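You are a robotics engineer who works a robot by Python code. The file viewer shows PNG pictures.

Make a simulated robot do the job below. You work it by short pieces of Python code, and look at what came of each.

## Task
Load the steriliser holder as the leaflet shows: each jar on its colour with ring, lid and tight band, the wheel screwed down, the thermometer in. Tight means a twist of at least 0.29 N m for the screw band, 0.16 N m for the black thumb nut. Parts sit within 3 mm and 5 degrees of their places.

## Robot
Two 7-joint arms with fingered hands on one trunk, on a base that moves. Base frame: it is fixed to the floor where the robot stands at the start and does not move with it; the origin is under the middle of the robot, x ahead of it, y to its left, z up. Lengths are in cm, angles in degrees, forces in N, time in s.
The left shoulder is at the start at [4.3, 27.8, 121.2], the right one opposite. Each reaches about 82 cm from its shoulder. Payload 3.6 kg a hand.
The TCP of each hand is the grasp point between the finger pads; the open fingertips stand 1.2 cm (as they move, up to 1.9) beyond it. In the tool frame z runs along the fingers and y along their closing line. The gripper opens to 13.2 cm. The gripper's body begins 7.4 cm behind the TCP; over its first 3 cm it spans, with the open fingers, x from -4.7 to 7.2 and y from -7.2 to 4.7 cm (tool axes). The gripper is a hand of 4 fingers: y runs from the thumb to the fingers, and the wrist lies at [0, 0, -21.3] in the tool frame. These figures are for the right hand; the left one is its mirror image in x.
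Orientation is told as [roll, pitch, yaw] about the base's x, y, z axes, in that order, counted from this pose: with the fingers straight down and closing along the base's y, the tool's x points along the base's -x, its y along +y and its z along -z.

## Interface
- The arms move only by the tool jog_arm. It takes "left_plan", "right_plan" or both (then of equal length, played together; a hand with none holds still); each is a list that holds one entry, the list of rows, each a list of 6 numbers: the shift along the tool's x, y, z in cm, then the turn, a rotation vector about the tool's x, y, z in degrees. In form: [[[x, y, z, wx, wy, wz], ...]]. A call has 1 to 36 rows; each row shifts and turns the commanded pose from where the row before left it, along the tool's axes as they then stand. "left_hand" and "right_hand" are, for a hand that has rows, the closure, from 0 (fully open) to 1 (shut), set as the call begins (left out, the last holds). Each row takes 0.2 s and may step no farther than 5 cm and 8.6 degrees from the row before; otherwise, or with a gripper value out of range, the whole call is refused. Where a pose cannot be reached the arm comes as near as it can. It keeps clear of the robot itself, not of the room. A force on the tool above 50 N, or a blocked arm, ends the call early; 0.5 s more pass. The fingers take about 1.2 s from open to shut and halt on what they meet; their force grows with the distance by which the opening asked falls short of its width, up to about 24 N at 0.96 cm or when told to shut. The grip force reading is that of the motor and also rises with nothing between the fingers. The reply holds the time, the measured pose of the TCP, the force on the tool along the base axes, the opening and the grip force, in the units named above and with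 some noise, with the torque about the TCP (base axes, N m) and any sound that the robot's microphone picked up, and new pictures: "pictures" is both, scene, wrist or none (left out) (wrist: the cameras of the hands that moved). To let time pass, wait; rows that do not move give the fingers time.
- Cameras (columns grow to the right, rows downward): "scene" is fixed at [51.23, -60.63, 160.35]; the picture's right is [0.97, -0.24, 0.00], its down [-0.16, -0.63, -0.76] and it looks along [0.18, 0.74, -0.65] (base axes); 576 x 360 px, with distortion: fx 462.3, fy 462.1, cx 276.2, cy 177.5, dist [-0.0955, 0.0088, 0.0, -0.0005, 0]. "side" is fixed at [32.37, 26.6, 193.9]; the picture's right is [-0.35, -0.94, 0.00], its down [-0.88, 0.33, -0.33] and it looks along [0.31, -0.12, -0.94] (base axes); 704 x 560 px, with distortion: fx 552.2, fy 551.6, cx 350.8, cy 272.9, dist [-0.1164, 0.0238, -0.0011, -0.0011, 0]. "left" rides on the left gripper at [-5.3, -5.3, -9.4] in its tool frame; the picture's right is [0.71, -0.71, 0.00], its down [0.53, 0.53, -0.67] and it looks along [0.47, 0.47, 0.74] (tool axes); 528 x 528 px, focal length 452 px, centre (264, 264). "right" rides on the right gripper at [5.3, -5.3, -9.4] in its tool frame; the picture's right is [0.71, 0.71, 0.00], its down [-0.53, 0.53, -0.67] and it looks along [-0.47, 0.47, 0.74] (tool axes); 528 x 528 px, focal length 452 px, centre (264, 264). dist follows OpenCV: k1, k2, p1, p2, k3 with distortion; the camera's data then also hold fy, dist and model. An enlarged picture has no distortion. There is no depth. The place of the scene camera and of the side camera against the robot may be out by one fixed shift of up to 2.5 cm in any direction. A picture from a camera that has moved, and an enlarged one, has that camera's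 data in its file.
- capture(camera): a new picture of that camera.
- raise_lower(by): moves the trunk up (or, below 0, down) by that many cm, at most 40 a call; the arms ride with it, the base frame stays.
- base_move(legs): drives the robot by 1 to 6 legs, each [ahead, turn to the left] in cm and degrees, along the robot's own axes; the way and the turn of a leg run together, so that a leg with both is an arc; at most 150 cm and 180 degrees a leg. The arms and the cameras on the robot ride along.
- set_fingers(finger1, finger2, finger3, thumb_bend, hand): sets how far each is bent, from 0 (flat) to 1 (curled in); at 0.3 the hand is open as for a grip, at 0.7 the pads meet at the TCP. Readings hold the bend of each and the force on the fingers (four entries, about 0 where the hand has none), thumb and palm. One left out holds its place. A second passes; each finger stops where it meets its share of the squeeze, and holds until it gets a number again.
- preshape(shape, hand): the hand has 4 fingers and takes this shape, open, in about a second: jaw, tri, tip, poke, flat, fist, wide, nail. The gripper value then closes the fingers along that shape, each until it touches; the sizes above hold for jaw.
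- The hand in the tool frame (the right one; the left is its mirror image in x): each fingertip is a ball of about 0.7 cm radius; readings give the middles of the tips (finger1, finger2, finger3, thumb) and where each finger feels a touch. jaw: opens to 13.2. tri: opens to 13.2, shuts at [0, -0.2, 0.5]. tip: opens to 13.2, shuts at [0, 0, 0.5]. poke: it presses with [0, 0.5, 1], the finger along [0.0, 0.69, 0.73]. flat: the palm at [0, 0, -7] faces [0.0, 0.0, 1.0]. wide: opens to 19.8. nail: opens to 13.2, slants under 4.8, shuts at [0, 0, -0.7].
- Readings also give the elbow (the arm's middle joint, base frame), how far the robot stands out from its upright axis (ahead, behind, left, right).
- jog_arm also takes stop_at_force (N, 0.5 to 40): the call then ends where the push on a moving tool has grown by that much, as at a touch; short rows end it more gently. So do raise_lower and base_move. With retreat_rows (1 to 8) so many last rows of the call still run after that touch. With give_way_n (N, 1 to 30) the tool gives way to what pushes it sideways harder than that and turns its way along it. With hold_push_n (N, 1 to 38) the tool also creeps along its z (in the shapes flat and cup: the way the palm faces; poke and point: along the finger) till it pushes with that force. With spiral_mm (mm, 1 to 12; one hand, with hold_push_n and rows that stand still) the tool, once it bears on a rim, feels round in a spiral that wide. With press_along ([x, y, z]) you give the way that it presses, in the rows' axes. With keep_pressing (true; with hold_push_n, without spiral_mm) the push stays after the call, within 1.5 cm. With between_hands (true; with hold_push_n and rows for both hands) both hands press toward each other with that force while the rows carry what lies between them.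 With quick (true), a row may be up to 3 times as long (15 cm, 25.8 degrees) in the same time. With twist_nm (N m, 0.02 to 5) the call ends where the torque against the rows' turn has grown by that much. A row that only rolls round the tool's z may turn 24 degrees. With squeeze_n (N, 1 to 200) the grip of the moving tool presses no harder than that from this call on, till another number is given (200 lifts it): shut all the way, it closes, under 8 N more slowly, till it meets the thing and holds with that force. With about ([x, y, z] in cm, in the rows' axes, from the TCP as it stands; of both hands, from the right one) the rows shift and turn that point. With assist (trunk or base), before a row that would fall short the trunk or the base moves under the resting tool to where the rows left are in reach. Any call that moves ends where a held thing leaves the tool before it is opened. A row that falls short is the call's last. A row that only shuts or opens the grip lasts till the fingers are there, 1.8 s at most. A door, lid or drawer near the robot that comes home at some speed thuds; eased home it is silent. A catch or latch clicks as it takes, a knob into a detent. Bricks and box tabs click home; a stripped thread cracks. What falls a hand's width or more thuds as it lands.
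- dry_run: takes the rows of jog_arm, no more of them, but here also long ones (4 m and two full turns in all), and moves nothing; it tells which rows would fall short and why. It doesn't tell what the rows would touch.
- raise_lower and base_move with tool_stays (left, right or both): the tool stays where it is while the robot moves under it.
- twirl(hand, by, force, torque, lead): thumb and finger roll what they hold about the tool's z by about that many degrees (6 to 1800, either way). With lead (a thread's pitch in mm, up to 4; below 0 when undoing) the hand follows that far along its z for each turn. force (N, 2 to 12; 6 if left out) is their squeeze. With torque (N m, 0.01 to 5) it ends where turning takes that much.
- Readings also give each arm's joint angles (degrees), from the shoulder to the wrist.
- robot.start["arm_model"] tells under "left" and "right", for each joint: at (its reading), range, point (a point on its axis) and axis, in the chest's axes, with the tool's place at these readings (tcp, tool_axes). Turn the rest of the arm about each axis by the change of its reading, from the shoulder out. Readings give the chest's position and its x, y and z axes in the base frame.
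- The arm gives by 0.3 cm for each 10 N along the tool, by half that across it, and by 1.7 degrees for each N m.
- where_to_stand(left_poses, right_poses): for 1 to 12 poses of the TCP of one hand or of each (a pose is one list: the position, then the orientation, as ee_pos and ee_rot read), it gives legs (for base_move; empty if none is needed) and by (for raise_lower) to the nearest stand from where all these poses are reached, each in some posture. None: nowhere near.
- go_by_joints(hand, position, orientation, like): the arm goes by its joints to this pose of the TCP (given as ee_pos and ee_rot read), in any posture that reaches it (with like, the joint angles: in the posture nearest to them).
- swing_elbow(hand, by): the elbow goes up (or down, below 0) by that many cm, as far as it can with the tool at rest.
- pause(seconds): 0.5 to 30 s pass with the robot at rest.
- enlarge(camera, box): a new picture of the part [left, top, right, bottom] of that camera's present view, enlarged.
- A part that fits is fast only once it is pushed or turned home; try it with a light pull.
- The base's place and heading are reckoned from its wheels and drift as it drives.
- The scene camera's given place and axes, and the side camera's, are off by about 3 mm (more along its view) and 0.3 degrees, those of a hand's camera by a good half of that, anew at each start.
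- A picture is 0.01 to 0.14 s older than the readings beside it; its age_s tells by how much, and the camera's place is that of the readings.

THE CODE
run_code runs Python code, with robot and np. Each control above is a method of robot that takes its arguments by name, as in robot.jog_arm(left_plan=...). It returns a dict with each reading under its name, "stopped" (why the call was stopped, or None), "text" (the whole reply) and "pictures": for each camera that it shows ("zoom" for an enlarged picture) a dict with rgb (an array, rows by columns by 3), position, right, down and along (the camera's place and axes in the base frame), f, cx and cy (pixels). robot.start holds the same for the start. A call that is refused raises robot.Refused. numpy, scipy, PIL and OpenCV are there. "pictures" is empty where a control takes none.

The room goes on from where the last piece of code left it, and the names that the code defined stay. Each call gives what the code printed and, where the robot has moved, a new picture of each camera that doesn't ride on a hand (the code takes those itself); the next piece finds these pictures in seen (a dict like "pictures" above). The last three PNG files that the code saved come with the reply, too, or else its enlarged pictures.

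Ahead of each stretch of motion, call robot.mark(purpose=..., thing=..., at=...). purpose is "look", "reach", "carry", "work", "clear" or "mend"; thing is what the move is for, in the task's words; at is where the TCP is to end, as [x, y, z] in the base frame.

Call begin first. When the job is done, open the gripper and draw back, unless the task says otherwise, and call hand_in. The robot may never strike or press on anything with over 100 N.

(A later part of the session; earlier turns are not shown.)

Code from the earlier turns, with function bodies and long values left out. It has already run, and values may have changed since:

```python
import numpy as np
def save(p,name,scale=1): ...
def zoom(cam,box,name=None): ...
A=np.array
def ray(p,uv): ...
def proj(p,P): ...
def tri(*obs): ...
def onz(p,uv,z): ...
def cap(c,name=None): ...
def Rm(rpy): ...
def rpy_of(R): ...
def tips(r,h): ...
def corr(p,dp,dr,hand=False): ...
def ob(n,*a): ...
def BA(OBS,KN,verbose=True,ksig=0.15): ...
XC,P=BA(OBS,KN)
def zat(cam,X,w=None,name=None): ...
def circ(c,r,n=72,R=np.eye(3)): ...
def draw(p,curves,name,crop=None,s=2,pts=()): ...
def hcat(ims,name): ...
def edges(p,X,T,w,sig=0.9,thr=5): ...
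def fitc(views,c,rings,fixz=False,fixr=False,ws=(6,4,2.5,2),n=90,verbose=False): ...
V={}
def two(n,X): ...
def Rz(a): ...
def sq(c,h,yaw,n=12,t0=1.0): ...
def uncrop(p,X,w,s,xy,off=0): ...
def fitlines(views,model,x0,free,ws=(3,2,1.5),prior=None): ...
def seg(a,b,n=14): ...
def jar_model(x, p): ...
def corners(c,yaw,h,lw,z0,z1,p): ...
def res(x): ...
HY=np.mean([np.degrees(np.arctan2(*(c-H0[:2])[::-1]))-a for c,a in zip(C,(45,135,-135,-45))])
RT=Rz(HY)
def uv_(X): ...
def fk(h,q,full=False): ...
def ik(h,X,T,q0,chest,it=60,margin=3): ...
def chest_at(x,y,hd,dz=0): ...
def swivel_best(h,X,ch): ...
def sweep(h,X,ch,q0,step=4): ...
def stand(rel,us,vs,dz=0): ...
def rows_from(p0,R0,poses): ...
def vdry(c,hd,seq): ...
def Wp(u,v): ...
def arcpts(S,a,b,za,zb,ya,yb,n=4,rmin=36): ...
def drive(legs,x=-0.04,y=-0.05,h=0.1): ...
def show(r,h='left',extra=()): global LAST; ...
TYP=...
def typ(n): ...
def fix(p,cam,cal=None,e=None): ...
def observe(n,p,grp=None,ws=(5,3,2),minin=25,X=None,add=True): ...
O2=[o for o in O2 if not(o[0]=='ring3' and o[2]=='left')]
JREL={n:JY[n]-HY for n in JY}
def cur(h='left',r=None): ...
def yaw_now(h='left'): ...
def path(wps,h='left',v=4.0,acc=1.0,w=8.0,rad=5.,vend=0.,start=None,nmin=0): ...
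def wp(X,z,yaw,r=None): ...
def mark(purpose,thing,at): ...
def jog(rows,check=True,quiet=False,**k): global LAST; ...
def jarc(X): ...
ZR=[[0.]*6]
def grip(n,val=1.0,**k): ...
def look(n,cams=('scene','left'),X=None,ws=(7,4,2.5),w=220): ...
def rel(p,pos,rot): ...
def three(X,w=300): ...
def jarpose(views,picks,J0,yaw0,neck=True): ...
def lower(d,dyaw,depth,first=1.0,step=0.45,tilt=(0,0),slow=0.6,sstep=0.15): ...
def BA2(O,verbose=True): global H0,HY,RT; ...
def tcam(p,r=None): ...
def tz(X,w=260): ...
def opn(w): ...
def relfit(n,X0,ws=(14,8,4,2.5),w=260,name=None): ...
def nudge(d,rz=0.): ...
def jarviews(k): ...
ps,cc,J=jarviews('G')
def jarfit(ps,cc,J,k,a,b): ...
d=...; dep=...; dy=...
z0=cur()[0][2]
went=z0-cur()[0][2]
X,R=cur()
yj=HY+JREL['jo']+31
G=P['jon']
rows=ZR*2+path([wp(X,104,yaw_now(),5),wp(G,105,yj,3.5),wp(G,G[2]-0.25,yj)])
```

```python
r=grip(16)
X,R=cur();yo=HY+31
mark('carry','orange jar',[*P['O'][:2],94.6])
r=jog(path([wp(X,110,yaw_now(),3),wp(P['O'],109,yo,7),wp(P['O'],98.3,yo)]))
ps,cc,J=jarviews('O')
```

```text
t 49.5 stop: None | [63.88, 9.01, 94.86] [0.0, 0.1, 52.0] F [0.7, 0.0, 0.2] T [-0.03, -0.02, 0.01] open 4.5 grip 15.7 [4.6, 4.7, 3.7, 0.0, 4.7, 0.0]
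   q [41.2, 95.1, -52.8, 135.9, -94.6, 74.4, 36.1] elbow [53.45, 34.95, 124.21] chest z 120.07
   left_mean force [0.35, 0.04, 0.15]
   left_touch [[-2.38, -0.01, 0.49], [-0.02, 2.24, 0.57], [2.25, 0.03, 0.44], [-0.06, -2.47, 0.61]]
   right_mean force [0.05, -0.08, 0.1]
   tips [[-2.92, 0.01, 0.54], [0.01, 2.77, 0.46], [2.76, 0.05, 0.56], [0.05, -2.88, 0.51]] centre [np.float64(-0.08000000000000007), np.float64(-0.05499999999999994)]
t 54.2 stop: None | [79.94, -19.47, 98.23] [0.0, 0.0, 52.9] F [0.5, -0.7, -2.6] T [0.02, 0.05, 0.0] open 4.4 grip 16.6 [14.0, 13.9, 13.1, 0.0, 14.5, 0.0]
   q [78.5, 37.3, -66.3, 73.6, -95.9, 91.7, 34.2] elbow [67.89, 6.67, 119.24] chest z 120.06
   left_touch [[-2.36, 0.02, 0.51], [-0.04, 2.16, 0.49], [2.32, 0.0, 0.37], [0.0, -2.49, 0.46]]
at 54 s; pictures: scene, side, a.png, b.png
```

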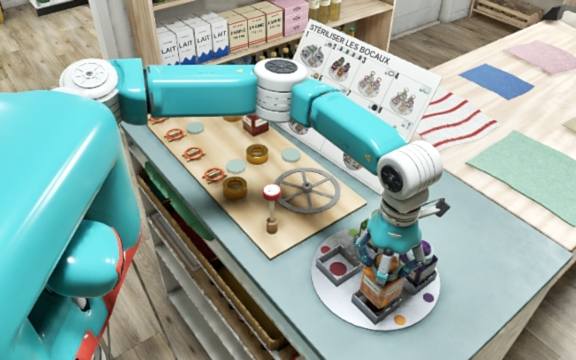

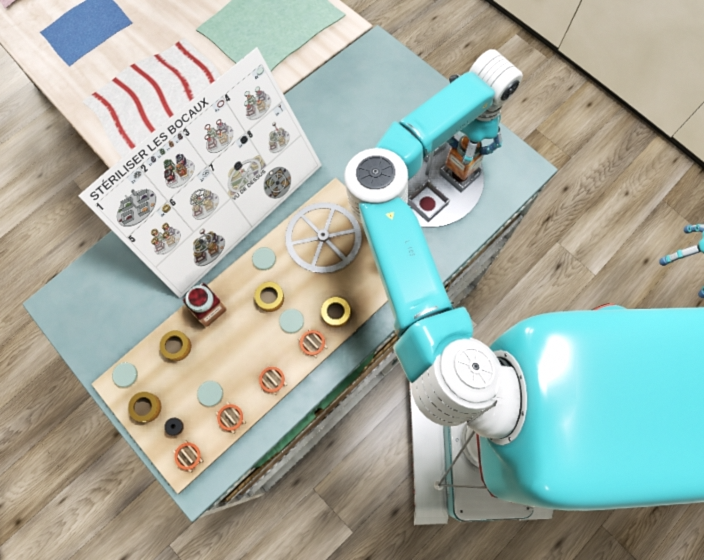

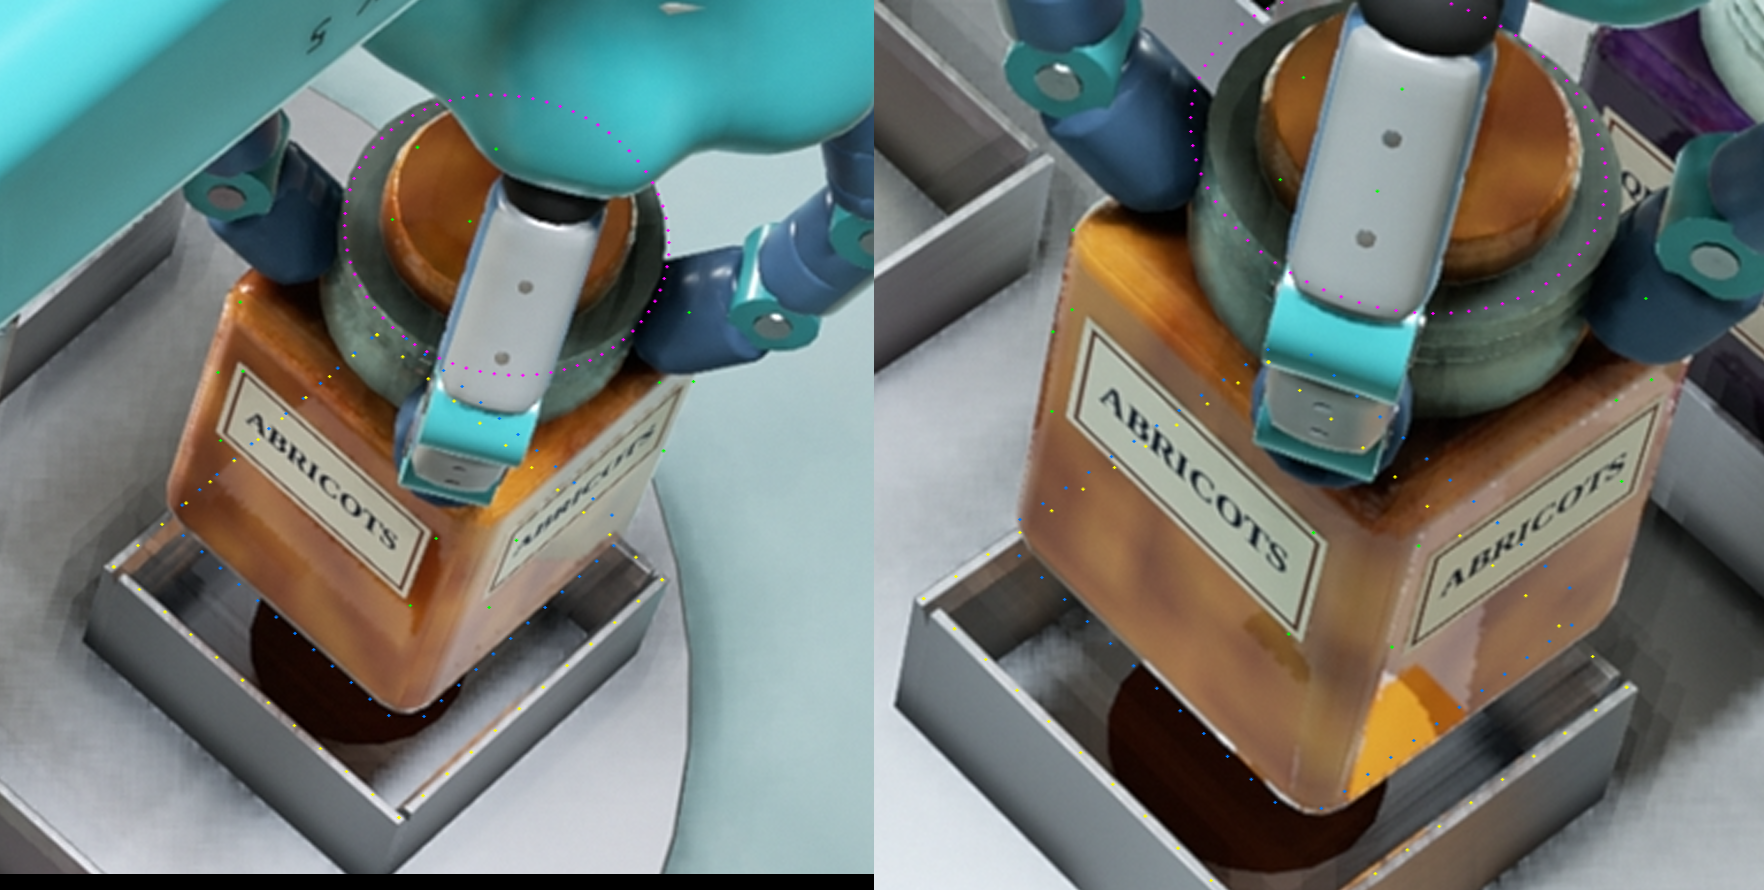

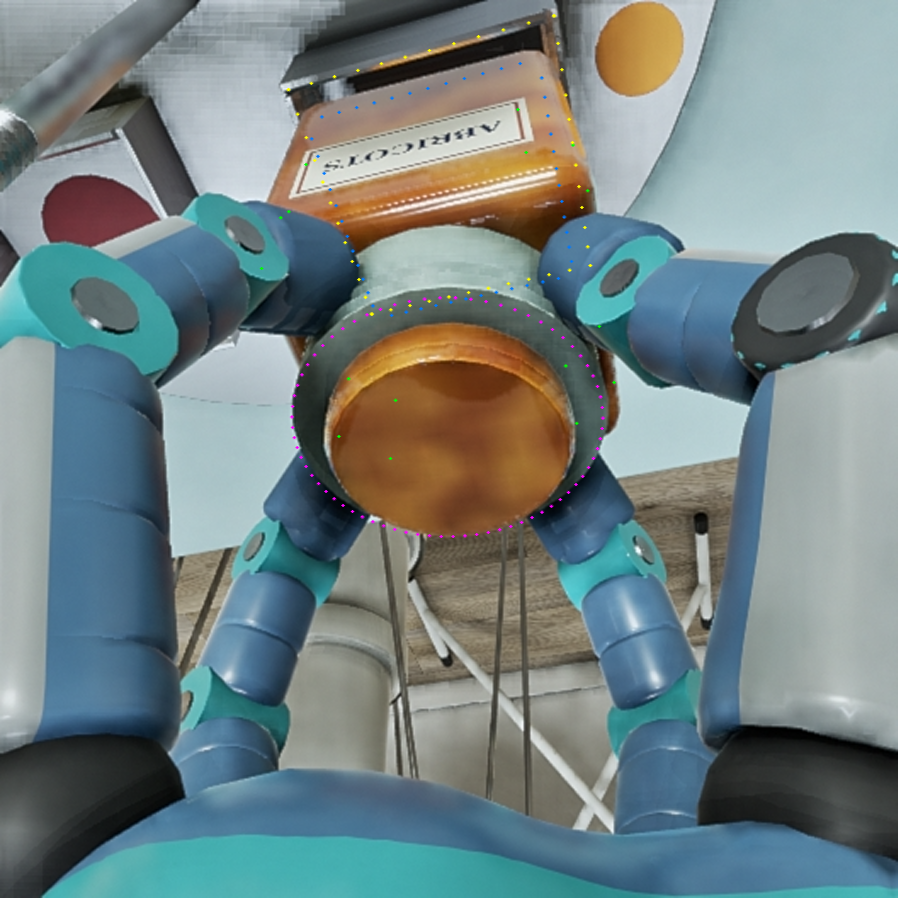

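```python
d,dy,dep=jarfit(ps,cc,J,'O',[(237,361),(215,433),(433,533),(407,600),(485,597),(510,528)],[(1087,317),(1066,417),(1328,542),(1305,641),(1433,555),(1406,654),(1666,394),(1640,487)])
assert np.linalg.norm(d)<0.5 and abs(dy)<3
z0=cur()[0][2]
r=jog(lower(d,dy,dep+0.35,slow=0.7),stop_at_force=5)
went=z0-cur()[0][2];print('went',went,'expected',dep)
assert went>dep-0.3
X,R=cur();yj=HY+JREL['jr'];G=P['jrn']
mark('reach','red jar',G-[0,0,.3])
rows=ZR*2+path([wp(X,104,yaw_now(),3.5),wp(Wp(76,-20),104.5,HY+15,14),wp(G,102,yj,4),wp(G,G[2]-0.3,yj)])
r=jog(rows,left_hand=0.53)
c,c2,p,im=relfit('jrn',G,name='a.png')
V['joH']=[zat('side',P['O']+[0,0,6]),zat('scene',P['O']+[0,0,6])];print('orange jar',fitc(V['joH'],P['O']+[0,0,8.37],TYP['j'],fixr=True),P['O'])
```

```text
neck [ 80.07 -19.56  98.49] tilt [ 0.39 -0.  ] yaw 21.89 rms 0.86
bottom [ 80.07 -19.51  90.12] pocket [ 79.77 -19.55  86.48] tcp [ 79.94 -19.47  98.23] corr [-0.3  -0.04] 0.046590186862466965
t 57.3 stop: None | [79.68, -19.5, 94.54] [0.0, 0.1, 53.0] F [0.7, 0.8, 2.0] T [-0.06, 0.01, -0.03] open 4.4 grip 15.0 [14.3, 14.0, 13.2, 0.1, 14.9, 0.0]
   q [75.4, 36.3, -67.9, 73.6, -98.2, 88.2, 34.4] elbow [67.94, 7.15, 117.25] chest z 120.06
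   left_touch [[-2.41, 0.01, 0.54], [0.03, 2.24, 0.45], [2.27, -0.01, 0.35], [0.04, -2.55, 0.5]]
went 3.6899999999999977 expected 3.634108122185296
t 64.7 stop: None | [70.22, 40.72, 94.8] [-0.2, -0.1, 22.3] F [0.4, -0.1, -1.0] T [-0.01, -0.04, 0.0] open 6.21 grip 0.0 [0.0, 0.1, 0.1, 0.0, 0.0, 0.0]
   q [35.5, 115.9, -76.2, 89.8, -59.4, 54.3, -71.5] elbow [45.76, 36.95, 131.81] chest z 120.16
   jrn in tool: z given [-0.17  0.06 -0.37] (64, 0.86)  z free [-0.2  -0.02 -0.47] (78, 0.78)  world [70.35 40.84 95.17]
orange jar (array([ 79.7 , -19.52,  94.83]), array([2.39, 1.82, 1.71]), (313, 0.25)) [ 79.77 -19.55  86.48]
at 65 s; pictures: scene, side, a.png
```

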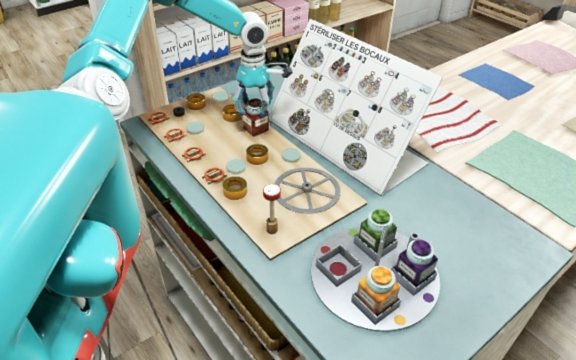

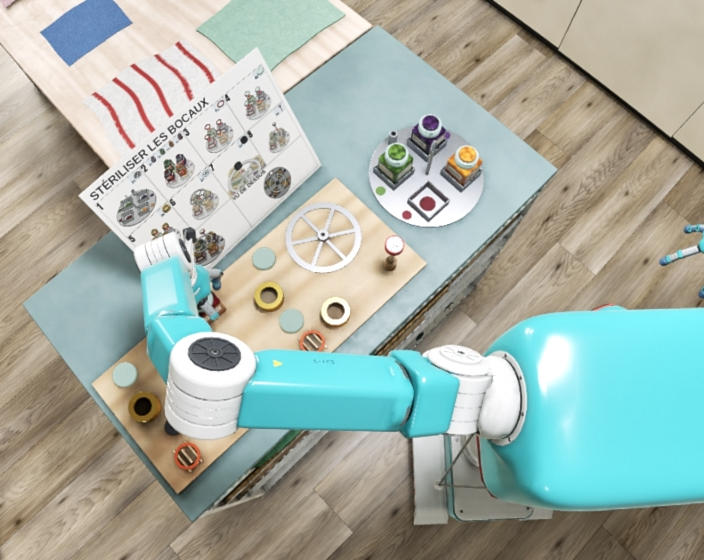

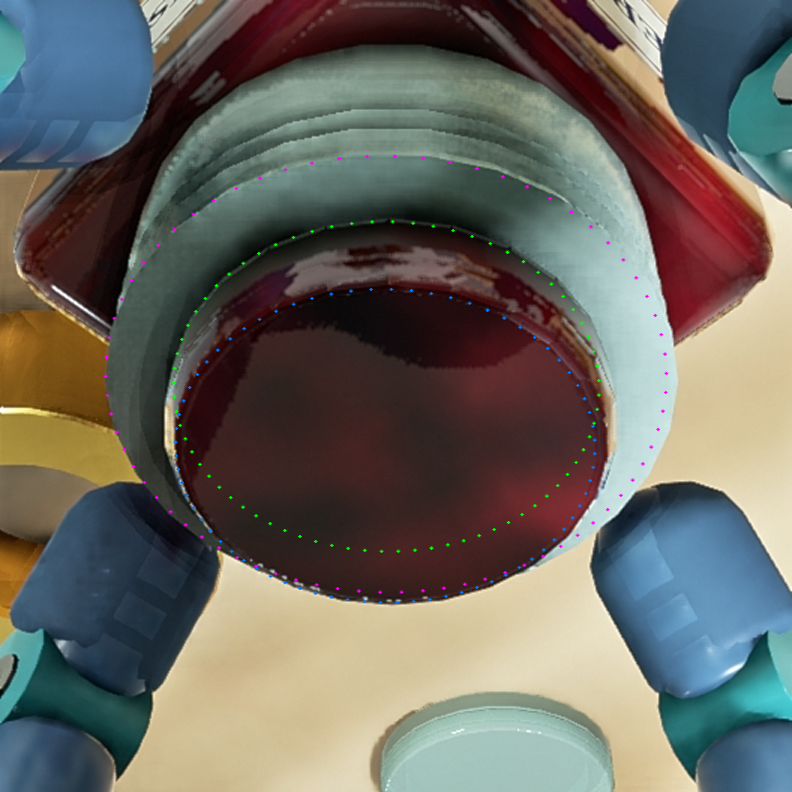

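```python
def grip(n,val=1.0,rows=None,**k):
    r=jog(rows or ZR*3,check=False,left_hand=val,squeeze_n=n,**k);t=A(r['left_fingertips']);print('   tips',t.tolist(),'centre',A([(t[0,0]+t[2,0])/2,(t[1,1]+t[3,1])/2]));return r
nudge([-0.16,-0.02,0]);r=grip(16)
X,R=cur()
mark('carry','red jar',[*P['R'][:2],94.5])
r=jog(path([wp(X,106,yaw_now(),7),wp(Wp(74,-18),108,HY,12),wp(P['R'],108,HY,6),wp(P['R'],98.2,HY)]))
ps,cc,J=jarviews('R')
```

```text
t 65.4 stop: None | [70.38, 40.74, 94.82] [-0.2, -0.1, 22.3] F [-0.1, -0.4, 0.4] T [-0.03, 0.01, -0.01] open 6.21 grip 0.0 [0.0, 0.0, 0.1, 0.0, 0.0, 0.0]
   q [35.6, 115.5, -76.1, 89.4, -59.5, 54.6, -71.5] elbow [46.0, 36.84, 131.61] chest z 120.16
t 67.1 stop: None | [70.46, 40.69, 94.66] [-0.2, -0.1, 22.3] F [0.6, 0.4, -1.1] T [0.01, 0.0, 0.0] open 4.38 grip 15.7 [14.5, 15.2, 13.0, 0.0, 14.3, 0.1]
   q [35.5, 115.5, -76.1, 89.4, -59.5, 54.5, -71.4] elbow [46.0, 36.84, 131.61] chest z 120.15
   left_mean force [-0.06, -0.3, -0.04]
   left_touch [[-2.52, 0.05, 0.5], [-0.09, 2.47, 0.56], [2.25, 0.07, 0.41], [-0.12, -2.26, 0.57]]
   right_mean force [-0.08, 0.01, -0.03]
   tips [[-2.72, -0.04, 0.48], [0.01, 2.81, 0.51], [2.66, 0.01, 0.43], [-0.08, -2.76, 0.56]] centre [-0.03  0.03]
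t 72.0 stop: None | [75.59, -9.94, 97.88] [0.0, -0.2, 21.8] F [1.1, -1.0, -2.7] T [0.01, 0.02, 0.03] open 4.35 grip 15.4 [15.0, 15.0, 12.4, 0.1, 13.6, 0.0]
   q [67.2, 54.2, -59.6, 99.8, -97.0, 93.6, 9.6] elbow [66.43, 17.3, 117.79] chest z 120.4
   left_touch [[-2.48, 0.14, 0.49], [-0.1, 2.5, 0.48], [2.33, 0.15, 0.41], [-0.02, -2.29, 0.5]]
at 72 s; pictures: scene, side, a.png, b.png
```

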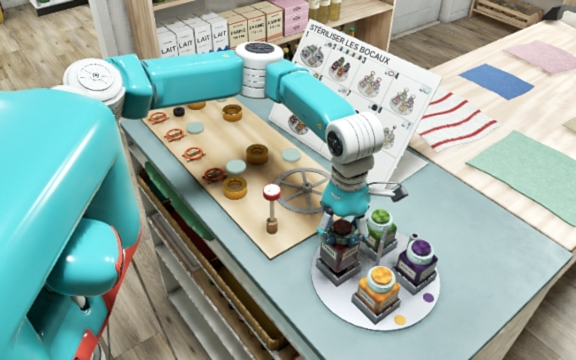

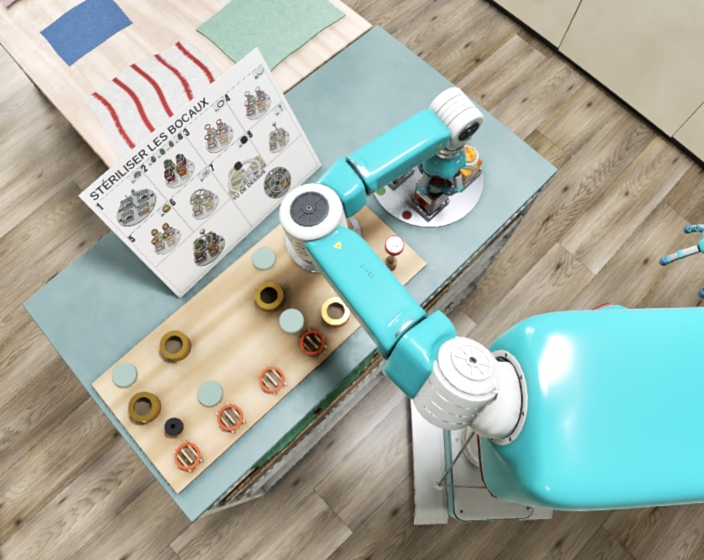

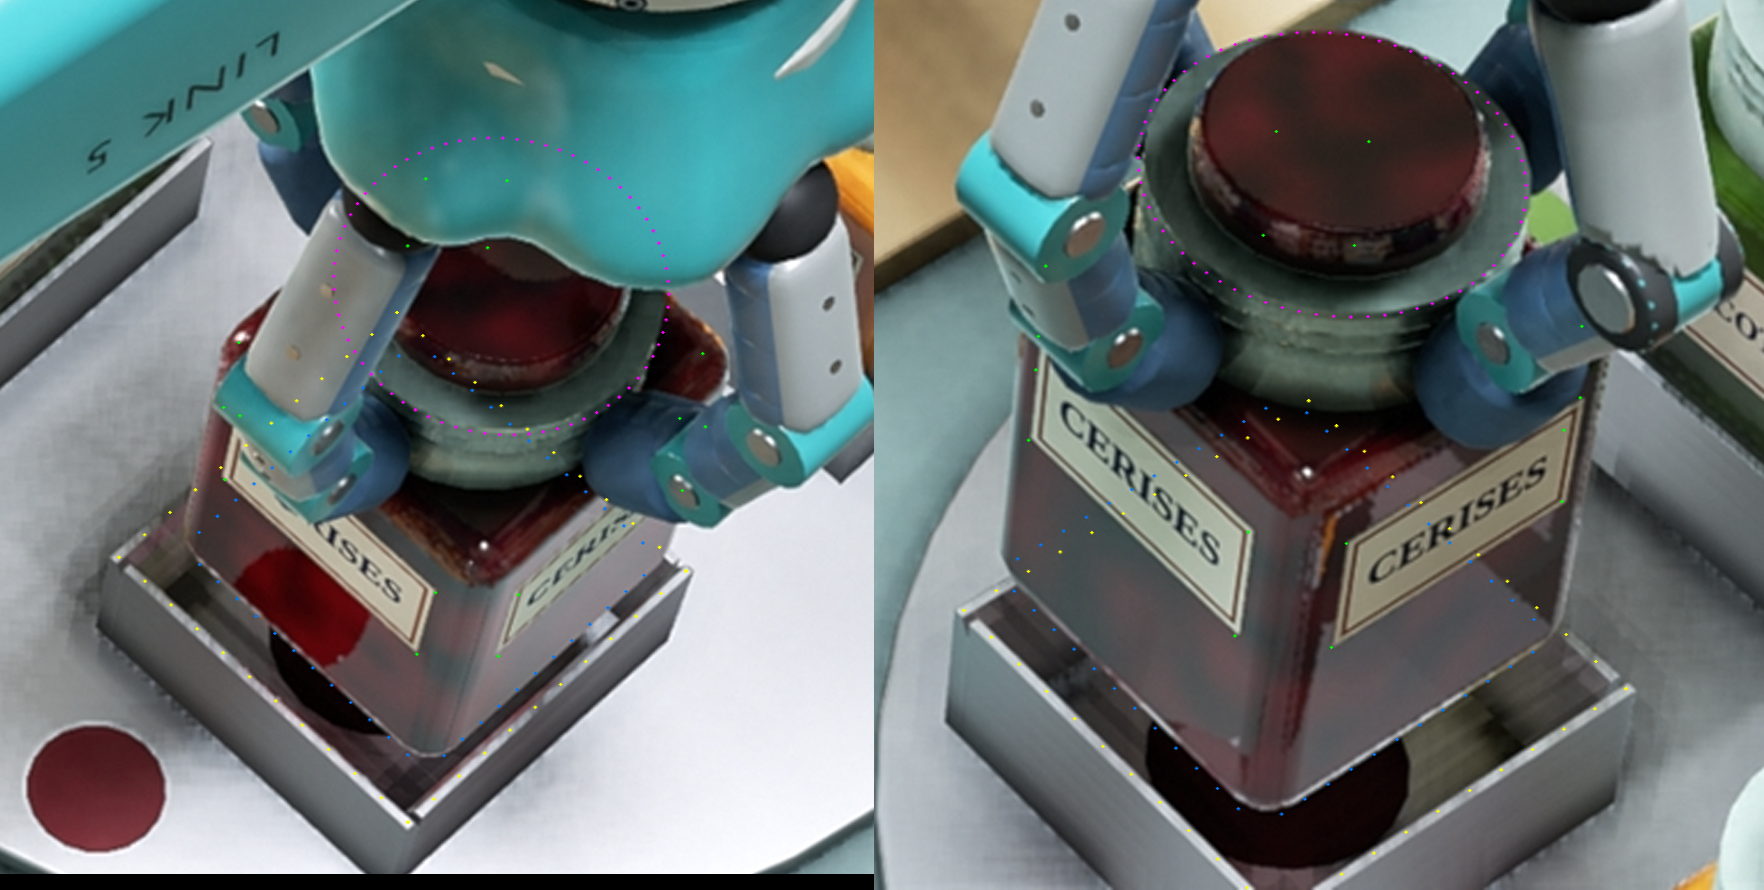

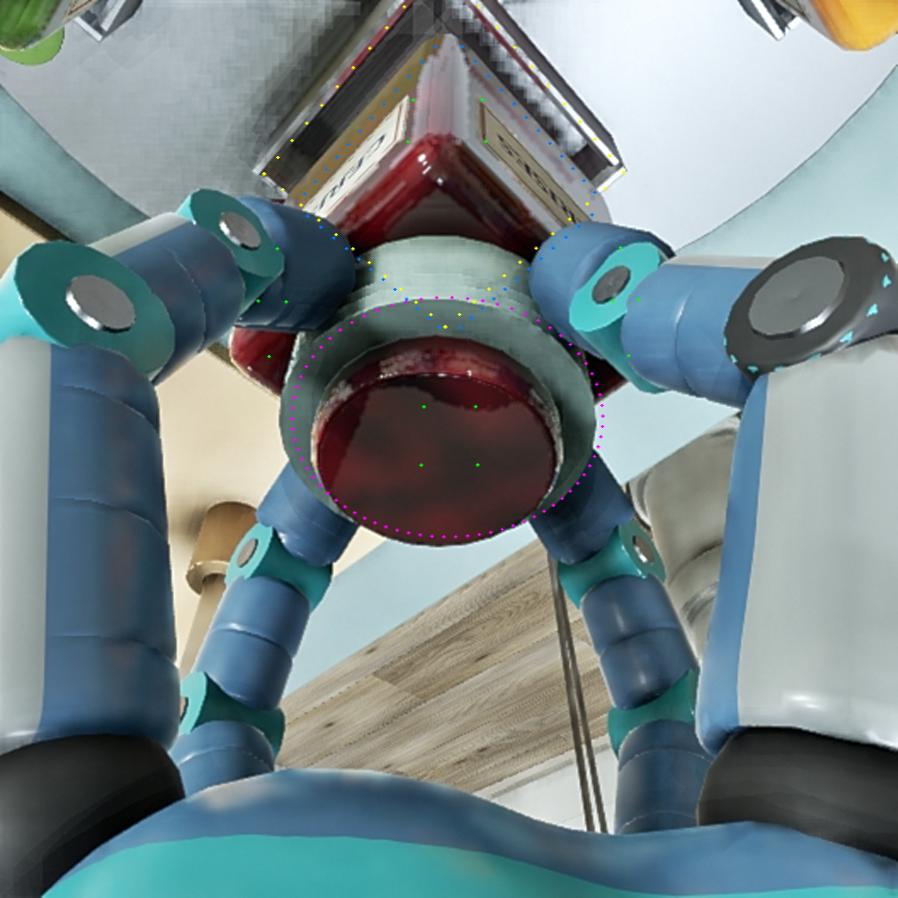

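```python
d,dy,dep=jarfit(ps,cc,J,'R',[(435,591),(417,652),(223,478),(497,652),(517,594)],[(1032,438),(1253,529),(1238,634),(1350,541),(1335,645),(1582,398),(1565,502)])
assert np.linalg.norm(d)<0.5 and abs(dy)<3
z0=cur()[0][2]
r=jog(lower(d,dy,dep+0.35,slow=0.7,first=0.8),stop_at_force=5)
went=z0-cur()[0][2];print('went',went,'expected',dep)
assert went>dep-0.3
X,R=cur();G=P['ring1']
mark('reach','first ring',[*G[:2],88.4])
rows=ZR*2+path([wp(X,103.5,yaw_now(),4),wp(Wp(69,-17),103.5,HY-8,9),wp(G,97,HY-20,3),wp(G,94,HY-20)])
r=jog(rows,left_hand=0.52)
r=robot.preshape(shape='tip',hand='left');show(r);print(r['left_fingertips'],r['left_bend'])
def rails(G): return [np.concatenate([G+A([[u,s*v,-0.3] for u in np.linspace(-2.75,2.75,20)])@RT.T for s in(-1,1) for v in(1.2,1.6)])]
L=tcam(cap('left'));draw(L,[circ(G,2.43),circ(G,1.89)]+rails(G),'a.png',None,1.7,pts=tips(r,'left'))
zat('scene',G+[0,0,4],w=150,name='b.png')
V['jrH']=[zat('side',P['R']+[0,0,6]),zat('scene',P['R']+[0,0,6])];print('red jar',fitc(V['jrH'],P['R']+[0,0,8.37],TYP['j'],fixr=True),P['R'])
```

```text
neck [75.59 -9.89 98.27] tilt [-0.35  0.3 ] yaw 22.03 rms 0.4
bottom [75.54 -9.94 89.9 ] pocket [75.89 -9.91 86.48] tcp [75.59 -9.94 97.88] corr [0.35 0.02] -0.09411791886701337
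t 75.1 stop: None | [75.89, -9.86, 94.4] [0.0, -0.3, 21.5] F [0.9, -2.1, 0.4] T [0.01, -0.04, 0.05] open 4.38 grip 16.1 [15.3, 15.2, 12.7, 0.1, 14.4, 0.0]
   q [64.3, 53.0, -61.4, 98.2, -100.3, 90.3, 7.9] elbow [66.16, 17.58, 116.26] chest z 120.4
   left_touch [[-2.54, 0.02, 0.56], [-0.05, 2.4, 0.48], [2.26, -0.05, 0.43], [-0.04, -2.28, 0.53]]
went 3.4799999999999898 expected 3.419044249551817
t 80.7 stop: None | [56.02, 23.49, 93.91] [0.0, 0.1, 2.1] F [0.0, -0.4, -0.4] T [-0.01, 0.0, 0.01] open 6.4 grip 0.1 [0.1, 0.0, 0.0, 0.0, 0.0, 0.1]
   q [30.3, 129.4, -73.8, 141.6, -92.3, 39.6, -40.7] elbow [41.76, 35.18, 137.35] chest z 120.45
t 81.6 stop: None | [56.05, 23.49, 93.93] [0.0, 0.1, 2.1] F [-0.6, -0.5, -0.1] T [0.01, 0.02, -0.04] open 12.58 grip 0.1 [0.0, 0.1, 0.1, 0.0, 0.1, 0.0]
   q [30.4, 129.4, -73.7, 141.6, -92.3, 39.7, -40.7] elbow [41.76, 35.18, 137.35] chest z 120.45
[[-8.94, 0.1, -0.51], [-0.04, 7.14, 0.47], [9.08, 0.03, -0.47], [0.02, -7.25, 0.53]] [0.13, 0.31, 0.11, 0.32]
red jar (array([75.92, -9.82, 94.84]), array([2.39, 1.82, 1.71]), (304, 0.26)) [75.89 -9.91 86.48]
at 82 s; pictures: scene, side, a.png, b.png
```

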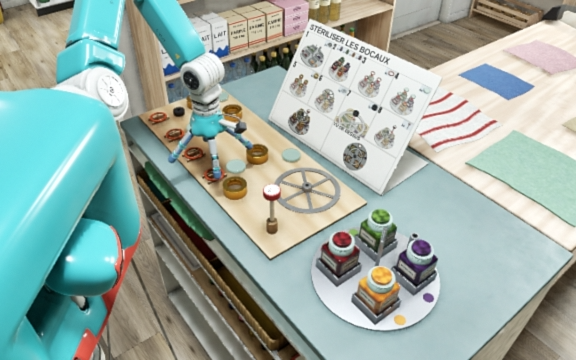

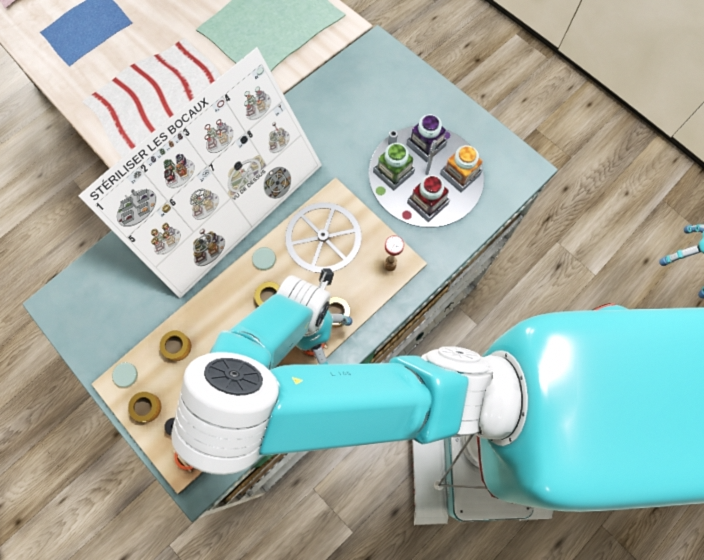

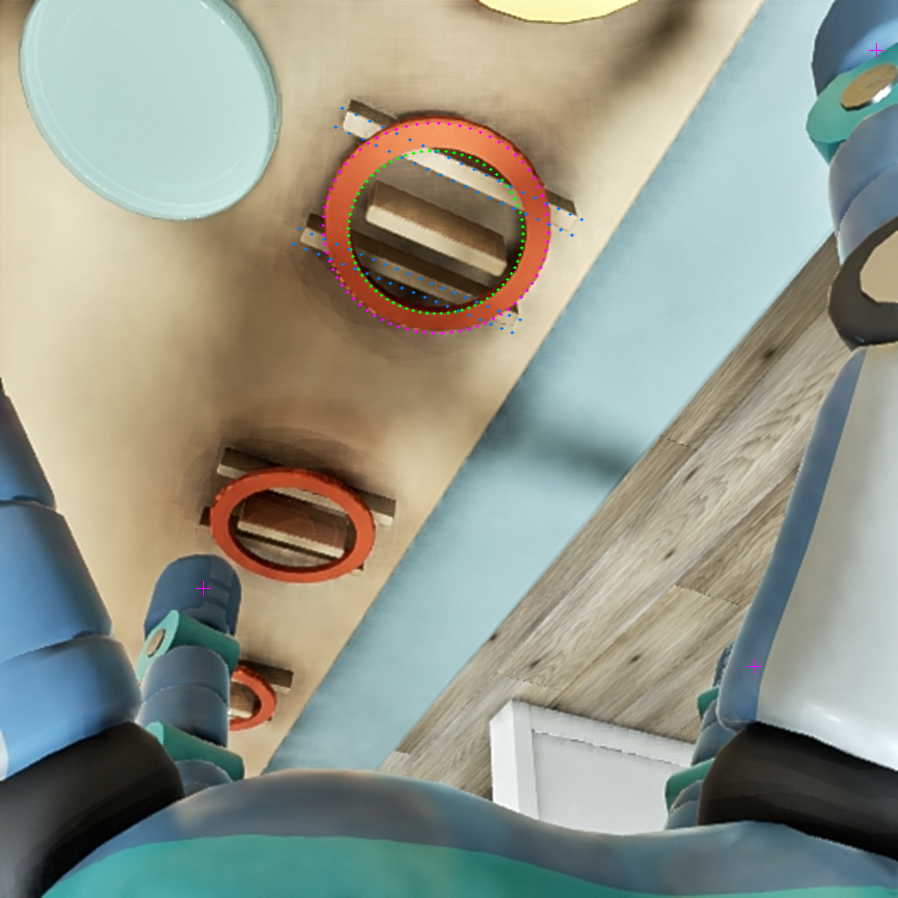

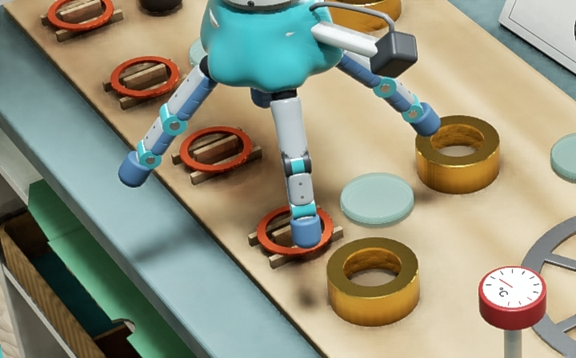

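```python
def addview(names,grp,w=200,ws=(12,7,4,2.5)):
    for n in names:
        o=observe(n,zat('left',P[n],w=w),grp,ws=ws,minin=40);print('  ',n,o[0]-P[n],o[1])
addview(['ring1','ring2','lid1'],'L4');BA2(O2)
G=P['ring1'];c,c2,p,im=relfit('ring1',G,w=200);print(G)
mark('reach','first ring',[*G[:2],G[2]+0.5])
t=(c+c2)/2
r=jog(path([wp(t,t[2]+0.5,HY-20)],v=1.0,acc=0.4),left_hand=0.545);print(r['left_fingertips'])
c,c2,p,im=relfit('ring1',G,w=300)
a=zat('scene',G);hcat([im,draw(a,[circ(G,2.43)],None,(G,130),3,pts=tips(r,'left'))],'a.png')
```

```text
ring1 [-0.01  0.24  0.  ] (45, 0.56)
   ring2 [-0.01  0.34  0.  ] (72, 0.43)
   lid1 [0.07 0.14 0.  ] (31, 0.48)
{'sh': [-0.29, -2.24, -0.11, -0.83], 'side': [0.24, 0.07, -0.17, 0.1, 0.14, -0.02], 'scene': [-0.24, -0.09, 0.17, -0.08, 0.1, 0.4], 'right': [-0.0, -0.05, 0.02, 0.06, 0.02, -0.04], 'left': [0.06, -0.04, -0.1, 0.18, -0.19, 0.11]}
rms 0.3 out []
moved R [0.01 0.01 0.01] H0 [ 82.66 -12.79  86.49] 21.86 groups {'L1': [0.01, 0.11, -0.04, 0.01, -0.08, 0.05], 'L2': [-0.02, -0.01, 0.01, 0.01, -0.03, 0.01], 'L3': [-0.05, -0.02, -0.01, 0.0, -0.02, 0.01], 'L4': [0.08, -0.09, 0.02, 0.04, 0.07, -0.03], 'R1': [-0.0, -0.01, 0.01, 0.02, 0.01, -0.01]}
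   ring1 in tool: z given [-0.23  0.07  6.01] (65, 0.67)  z free [-0.25  0.04  5.94] (79, 0.48)  world [56.27 23.57 87.92]
[56.27 23.73 87.92]
t 83.8 stop: None | [56.55, 23.79, 88.44] [0.1, 0.1, 2.1] F [-0.1, -0.2, -0.7] T [-0.05, -0.02, -0.02] open 6.0 grip 0.0 [0.1, 0.0, 0.0, 0.0, 0.0, 0.0]
   q [26.1, 119.0, -76.5, 137.3, -106.6, 37.4, -30.2] elbow [44.99, 36.62, 133.49] chest z 120.45
[[-9.65, 0.0, -0.95], [-0.06, 3.48, 0.5], [9.57, 0.07, -0.89], [0.02, -3.58, 0.49]]
   ring1 in tool: z given [ 0.14 -0.05  0.52] (73, 0.48)  z free [ 0.12 -0.07  0.49] (81, 0.38)  world [56.41 23.73 87.92]
at 84 s; pictures: scene, side, a.png
```

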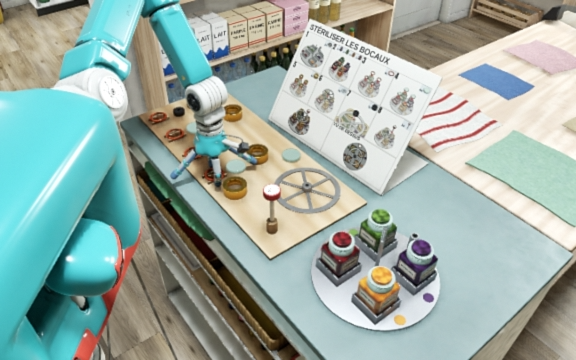

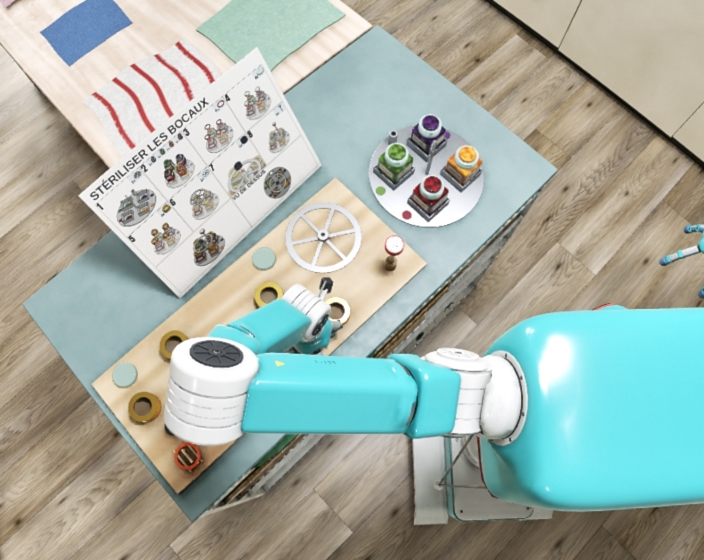

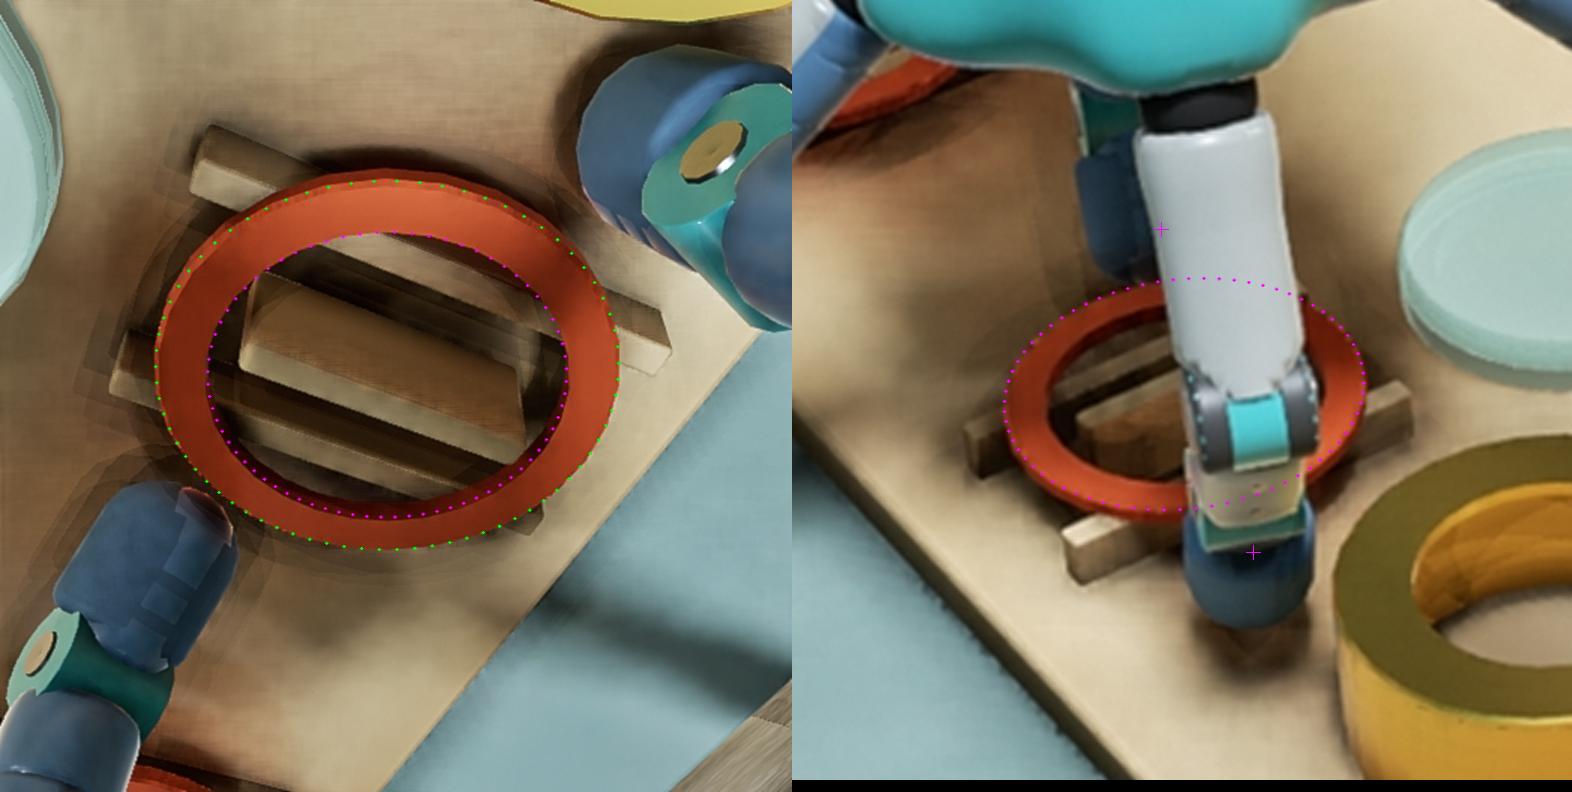

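```python
nudge([0.1,-0.04,0]);r=grip(6)
c,c2,p,im=relfit('ring1',G,w=300)
a=zat('scene',G);hcat([im,draw(a,[circ(G,2.43)],None,(G,130),3,pts=tips(r,'left'))],'a.png')
```

```text
t 84.3 stop: None | [56.2, 23.74, 88.44] [0.0, 0.2, 2.1] F [-0.5, 1.2, -0.4] T [-0.02, -0.04, 0.01] open 6.07 grip 0.1 [0.1, 0.1, 0.0, 0.1, 0.0, 0.0]
   q [26.1, 119.1, -76.5, 137.6, -106.9, 37.4, -29.9] elbow [44.91, 36.42, 133.15] chest z 120.45
t 86.2 stop: None | [56.23, 23.73, 88.45] [0.0, 0.1, 2.1] F [-0.8, 1.3, 0.7] T [-0.05, 0.01, -0.04] open 4.46 grip 6.0 [0.1, 5.0, 0.0, 0.0, 5.0, 0.0]
   q [26.1, 119.1, -76.4, 137.6, -106.8, 37.4, -29.9] elbow [44.91, 36.42, 133.15] chest z 120.45
   left_mean force [0.03, -0.06, 0.33]
   left_touch [None, [0.07, 2.29, 0.51], None, [-0.03, -2.39, 0.47]]
   right_mean force [0.17, 0.09, -0.03]
   tips [[-8.52, 0.03, -0.12], [-0.04, 2.81, 0.51], [8.27, 0.07, 0.08], [0.0, -2.94, 0.48]] centre [-0.12 -0.06]
   ring1 in tool: z given [-0.03 -0.09  0.53] (58, 0.68)  z free [-0.06 -0.12  0.47] (76, 0.39)  world [56.26 23.64 87.92]
at 86 s; pictures: scene, side, a.png
```

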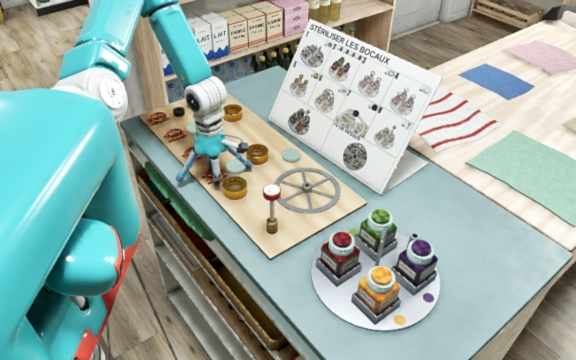

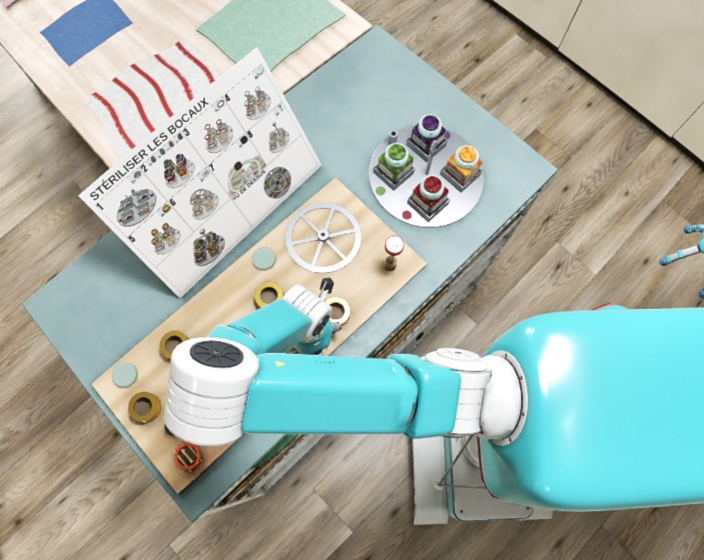

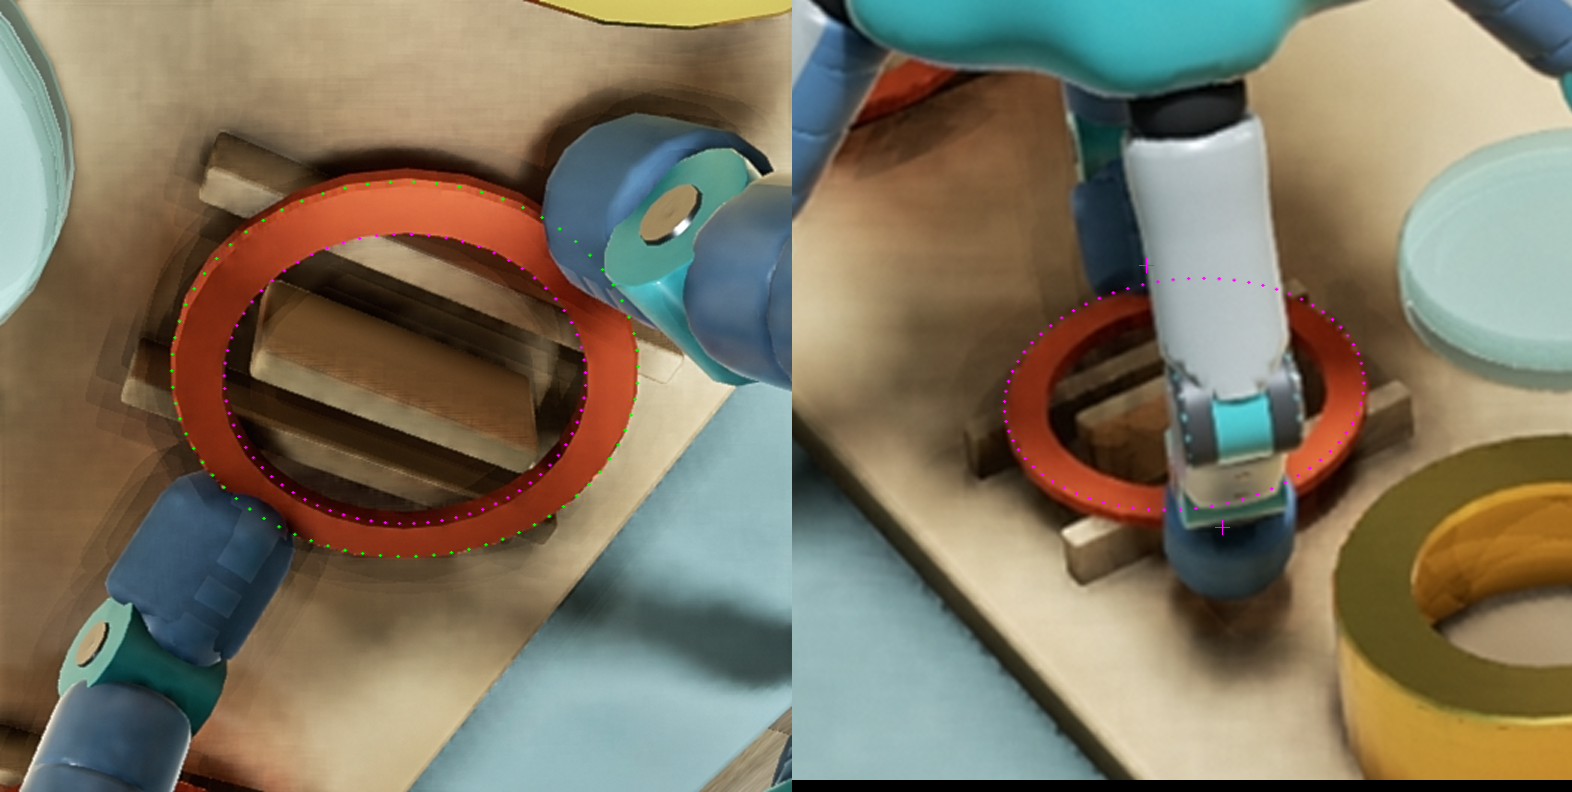

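```python
JH={}
for k,n in zip('PGOR',['jpH','jgH','joH','jrH']):
    V[n]=[fix(p,p['cam']) for p in V[n]];JH[k]=fitc(V[n],P[k]+[0,0,8.37],TYP['j'],fixr=True)[0];print(k,JH[k],JH[k]-P[k])
X,R=cur()
mark('carry','first ring',JH['O']+[0,0,.8])
r=jog(path([wp(X,92,yaw_now(),2.5),wp(Wp(68,-10),103,HY-24,7),wp(JH['O'],103.5,HY-30,4),wp(JH['O'],97.0,HY-30)]))
def hover_views(k,held,dz,rings_t,name='a.png'):
    X,R=cur();Hh=X+R@[0,0,dz];T=JH[k]
    ps=[zat('side',T+[0,0,1]),zat('scene',T+[0,0,1]),tz(T+[0,0,1],320)]
    return ps,Hh,T
ps,Hh,T=hover_views('O','ring',0.5,None)
def show3(ps,cs,T,name='a.png'):
    hcat([draw(ps[0],cs,None,(T+[0,0,1],110),3),draw(ps[1],cs,None,(T+[0,0,1],120),2.75),draw(ps[2],cs,None,None,1.25)],name)
show3(ps,[circ(Hh,2.43),circ(Hh,1.89),circ(T,2.39),circ(T+[0,0,.75],1.71)],T)
```

```text
P [ 89.5  -15.6   94.84] [0.09 0.08 8.35]
G [85.49 -6.1  94.85] [-0.07 -0.07  8.36]
O [ 79.71 -19.53  94.84] [-0.07  0.02  8.35]
R [75.93 -9.81 94.85] [0.02 0.09 8.36]
t 87.4 stop: stopped in row 4 (left hand): the held thing left the tool; the commanded pose is now the measured one | [56.31, 23.51, 90.5] [0.2, 0.2, 1.8] F [0.0, -0.3, 0.7] T [-0.01, 0.02, 0.0] open 2.71 grip 0.1 [0.1, 0.0, 0.1, 0.0, 0.1, 0.1]
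   q [27.7, 123.8, -74.8, 139.4, -99.8, 38.3, -35.4] elbow [43.58, 36.07, 135.14] chest z 119.83
at 88 s; pictures: scene, side, a.png
```

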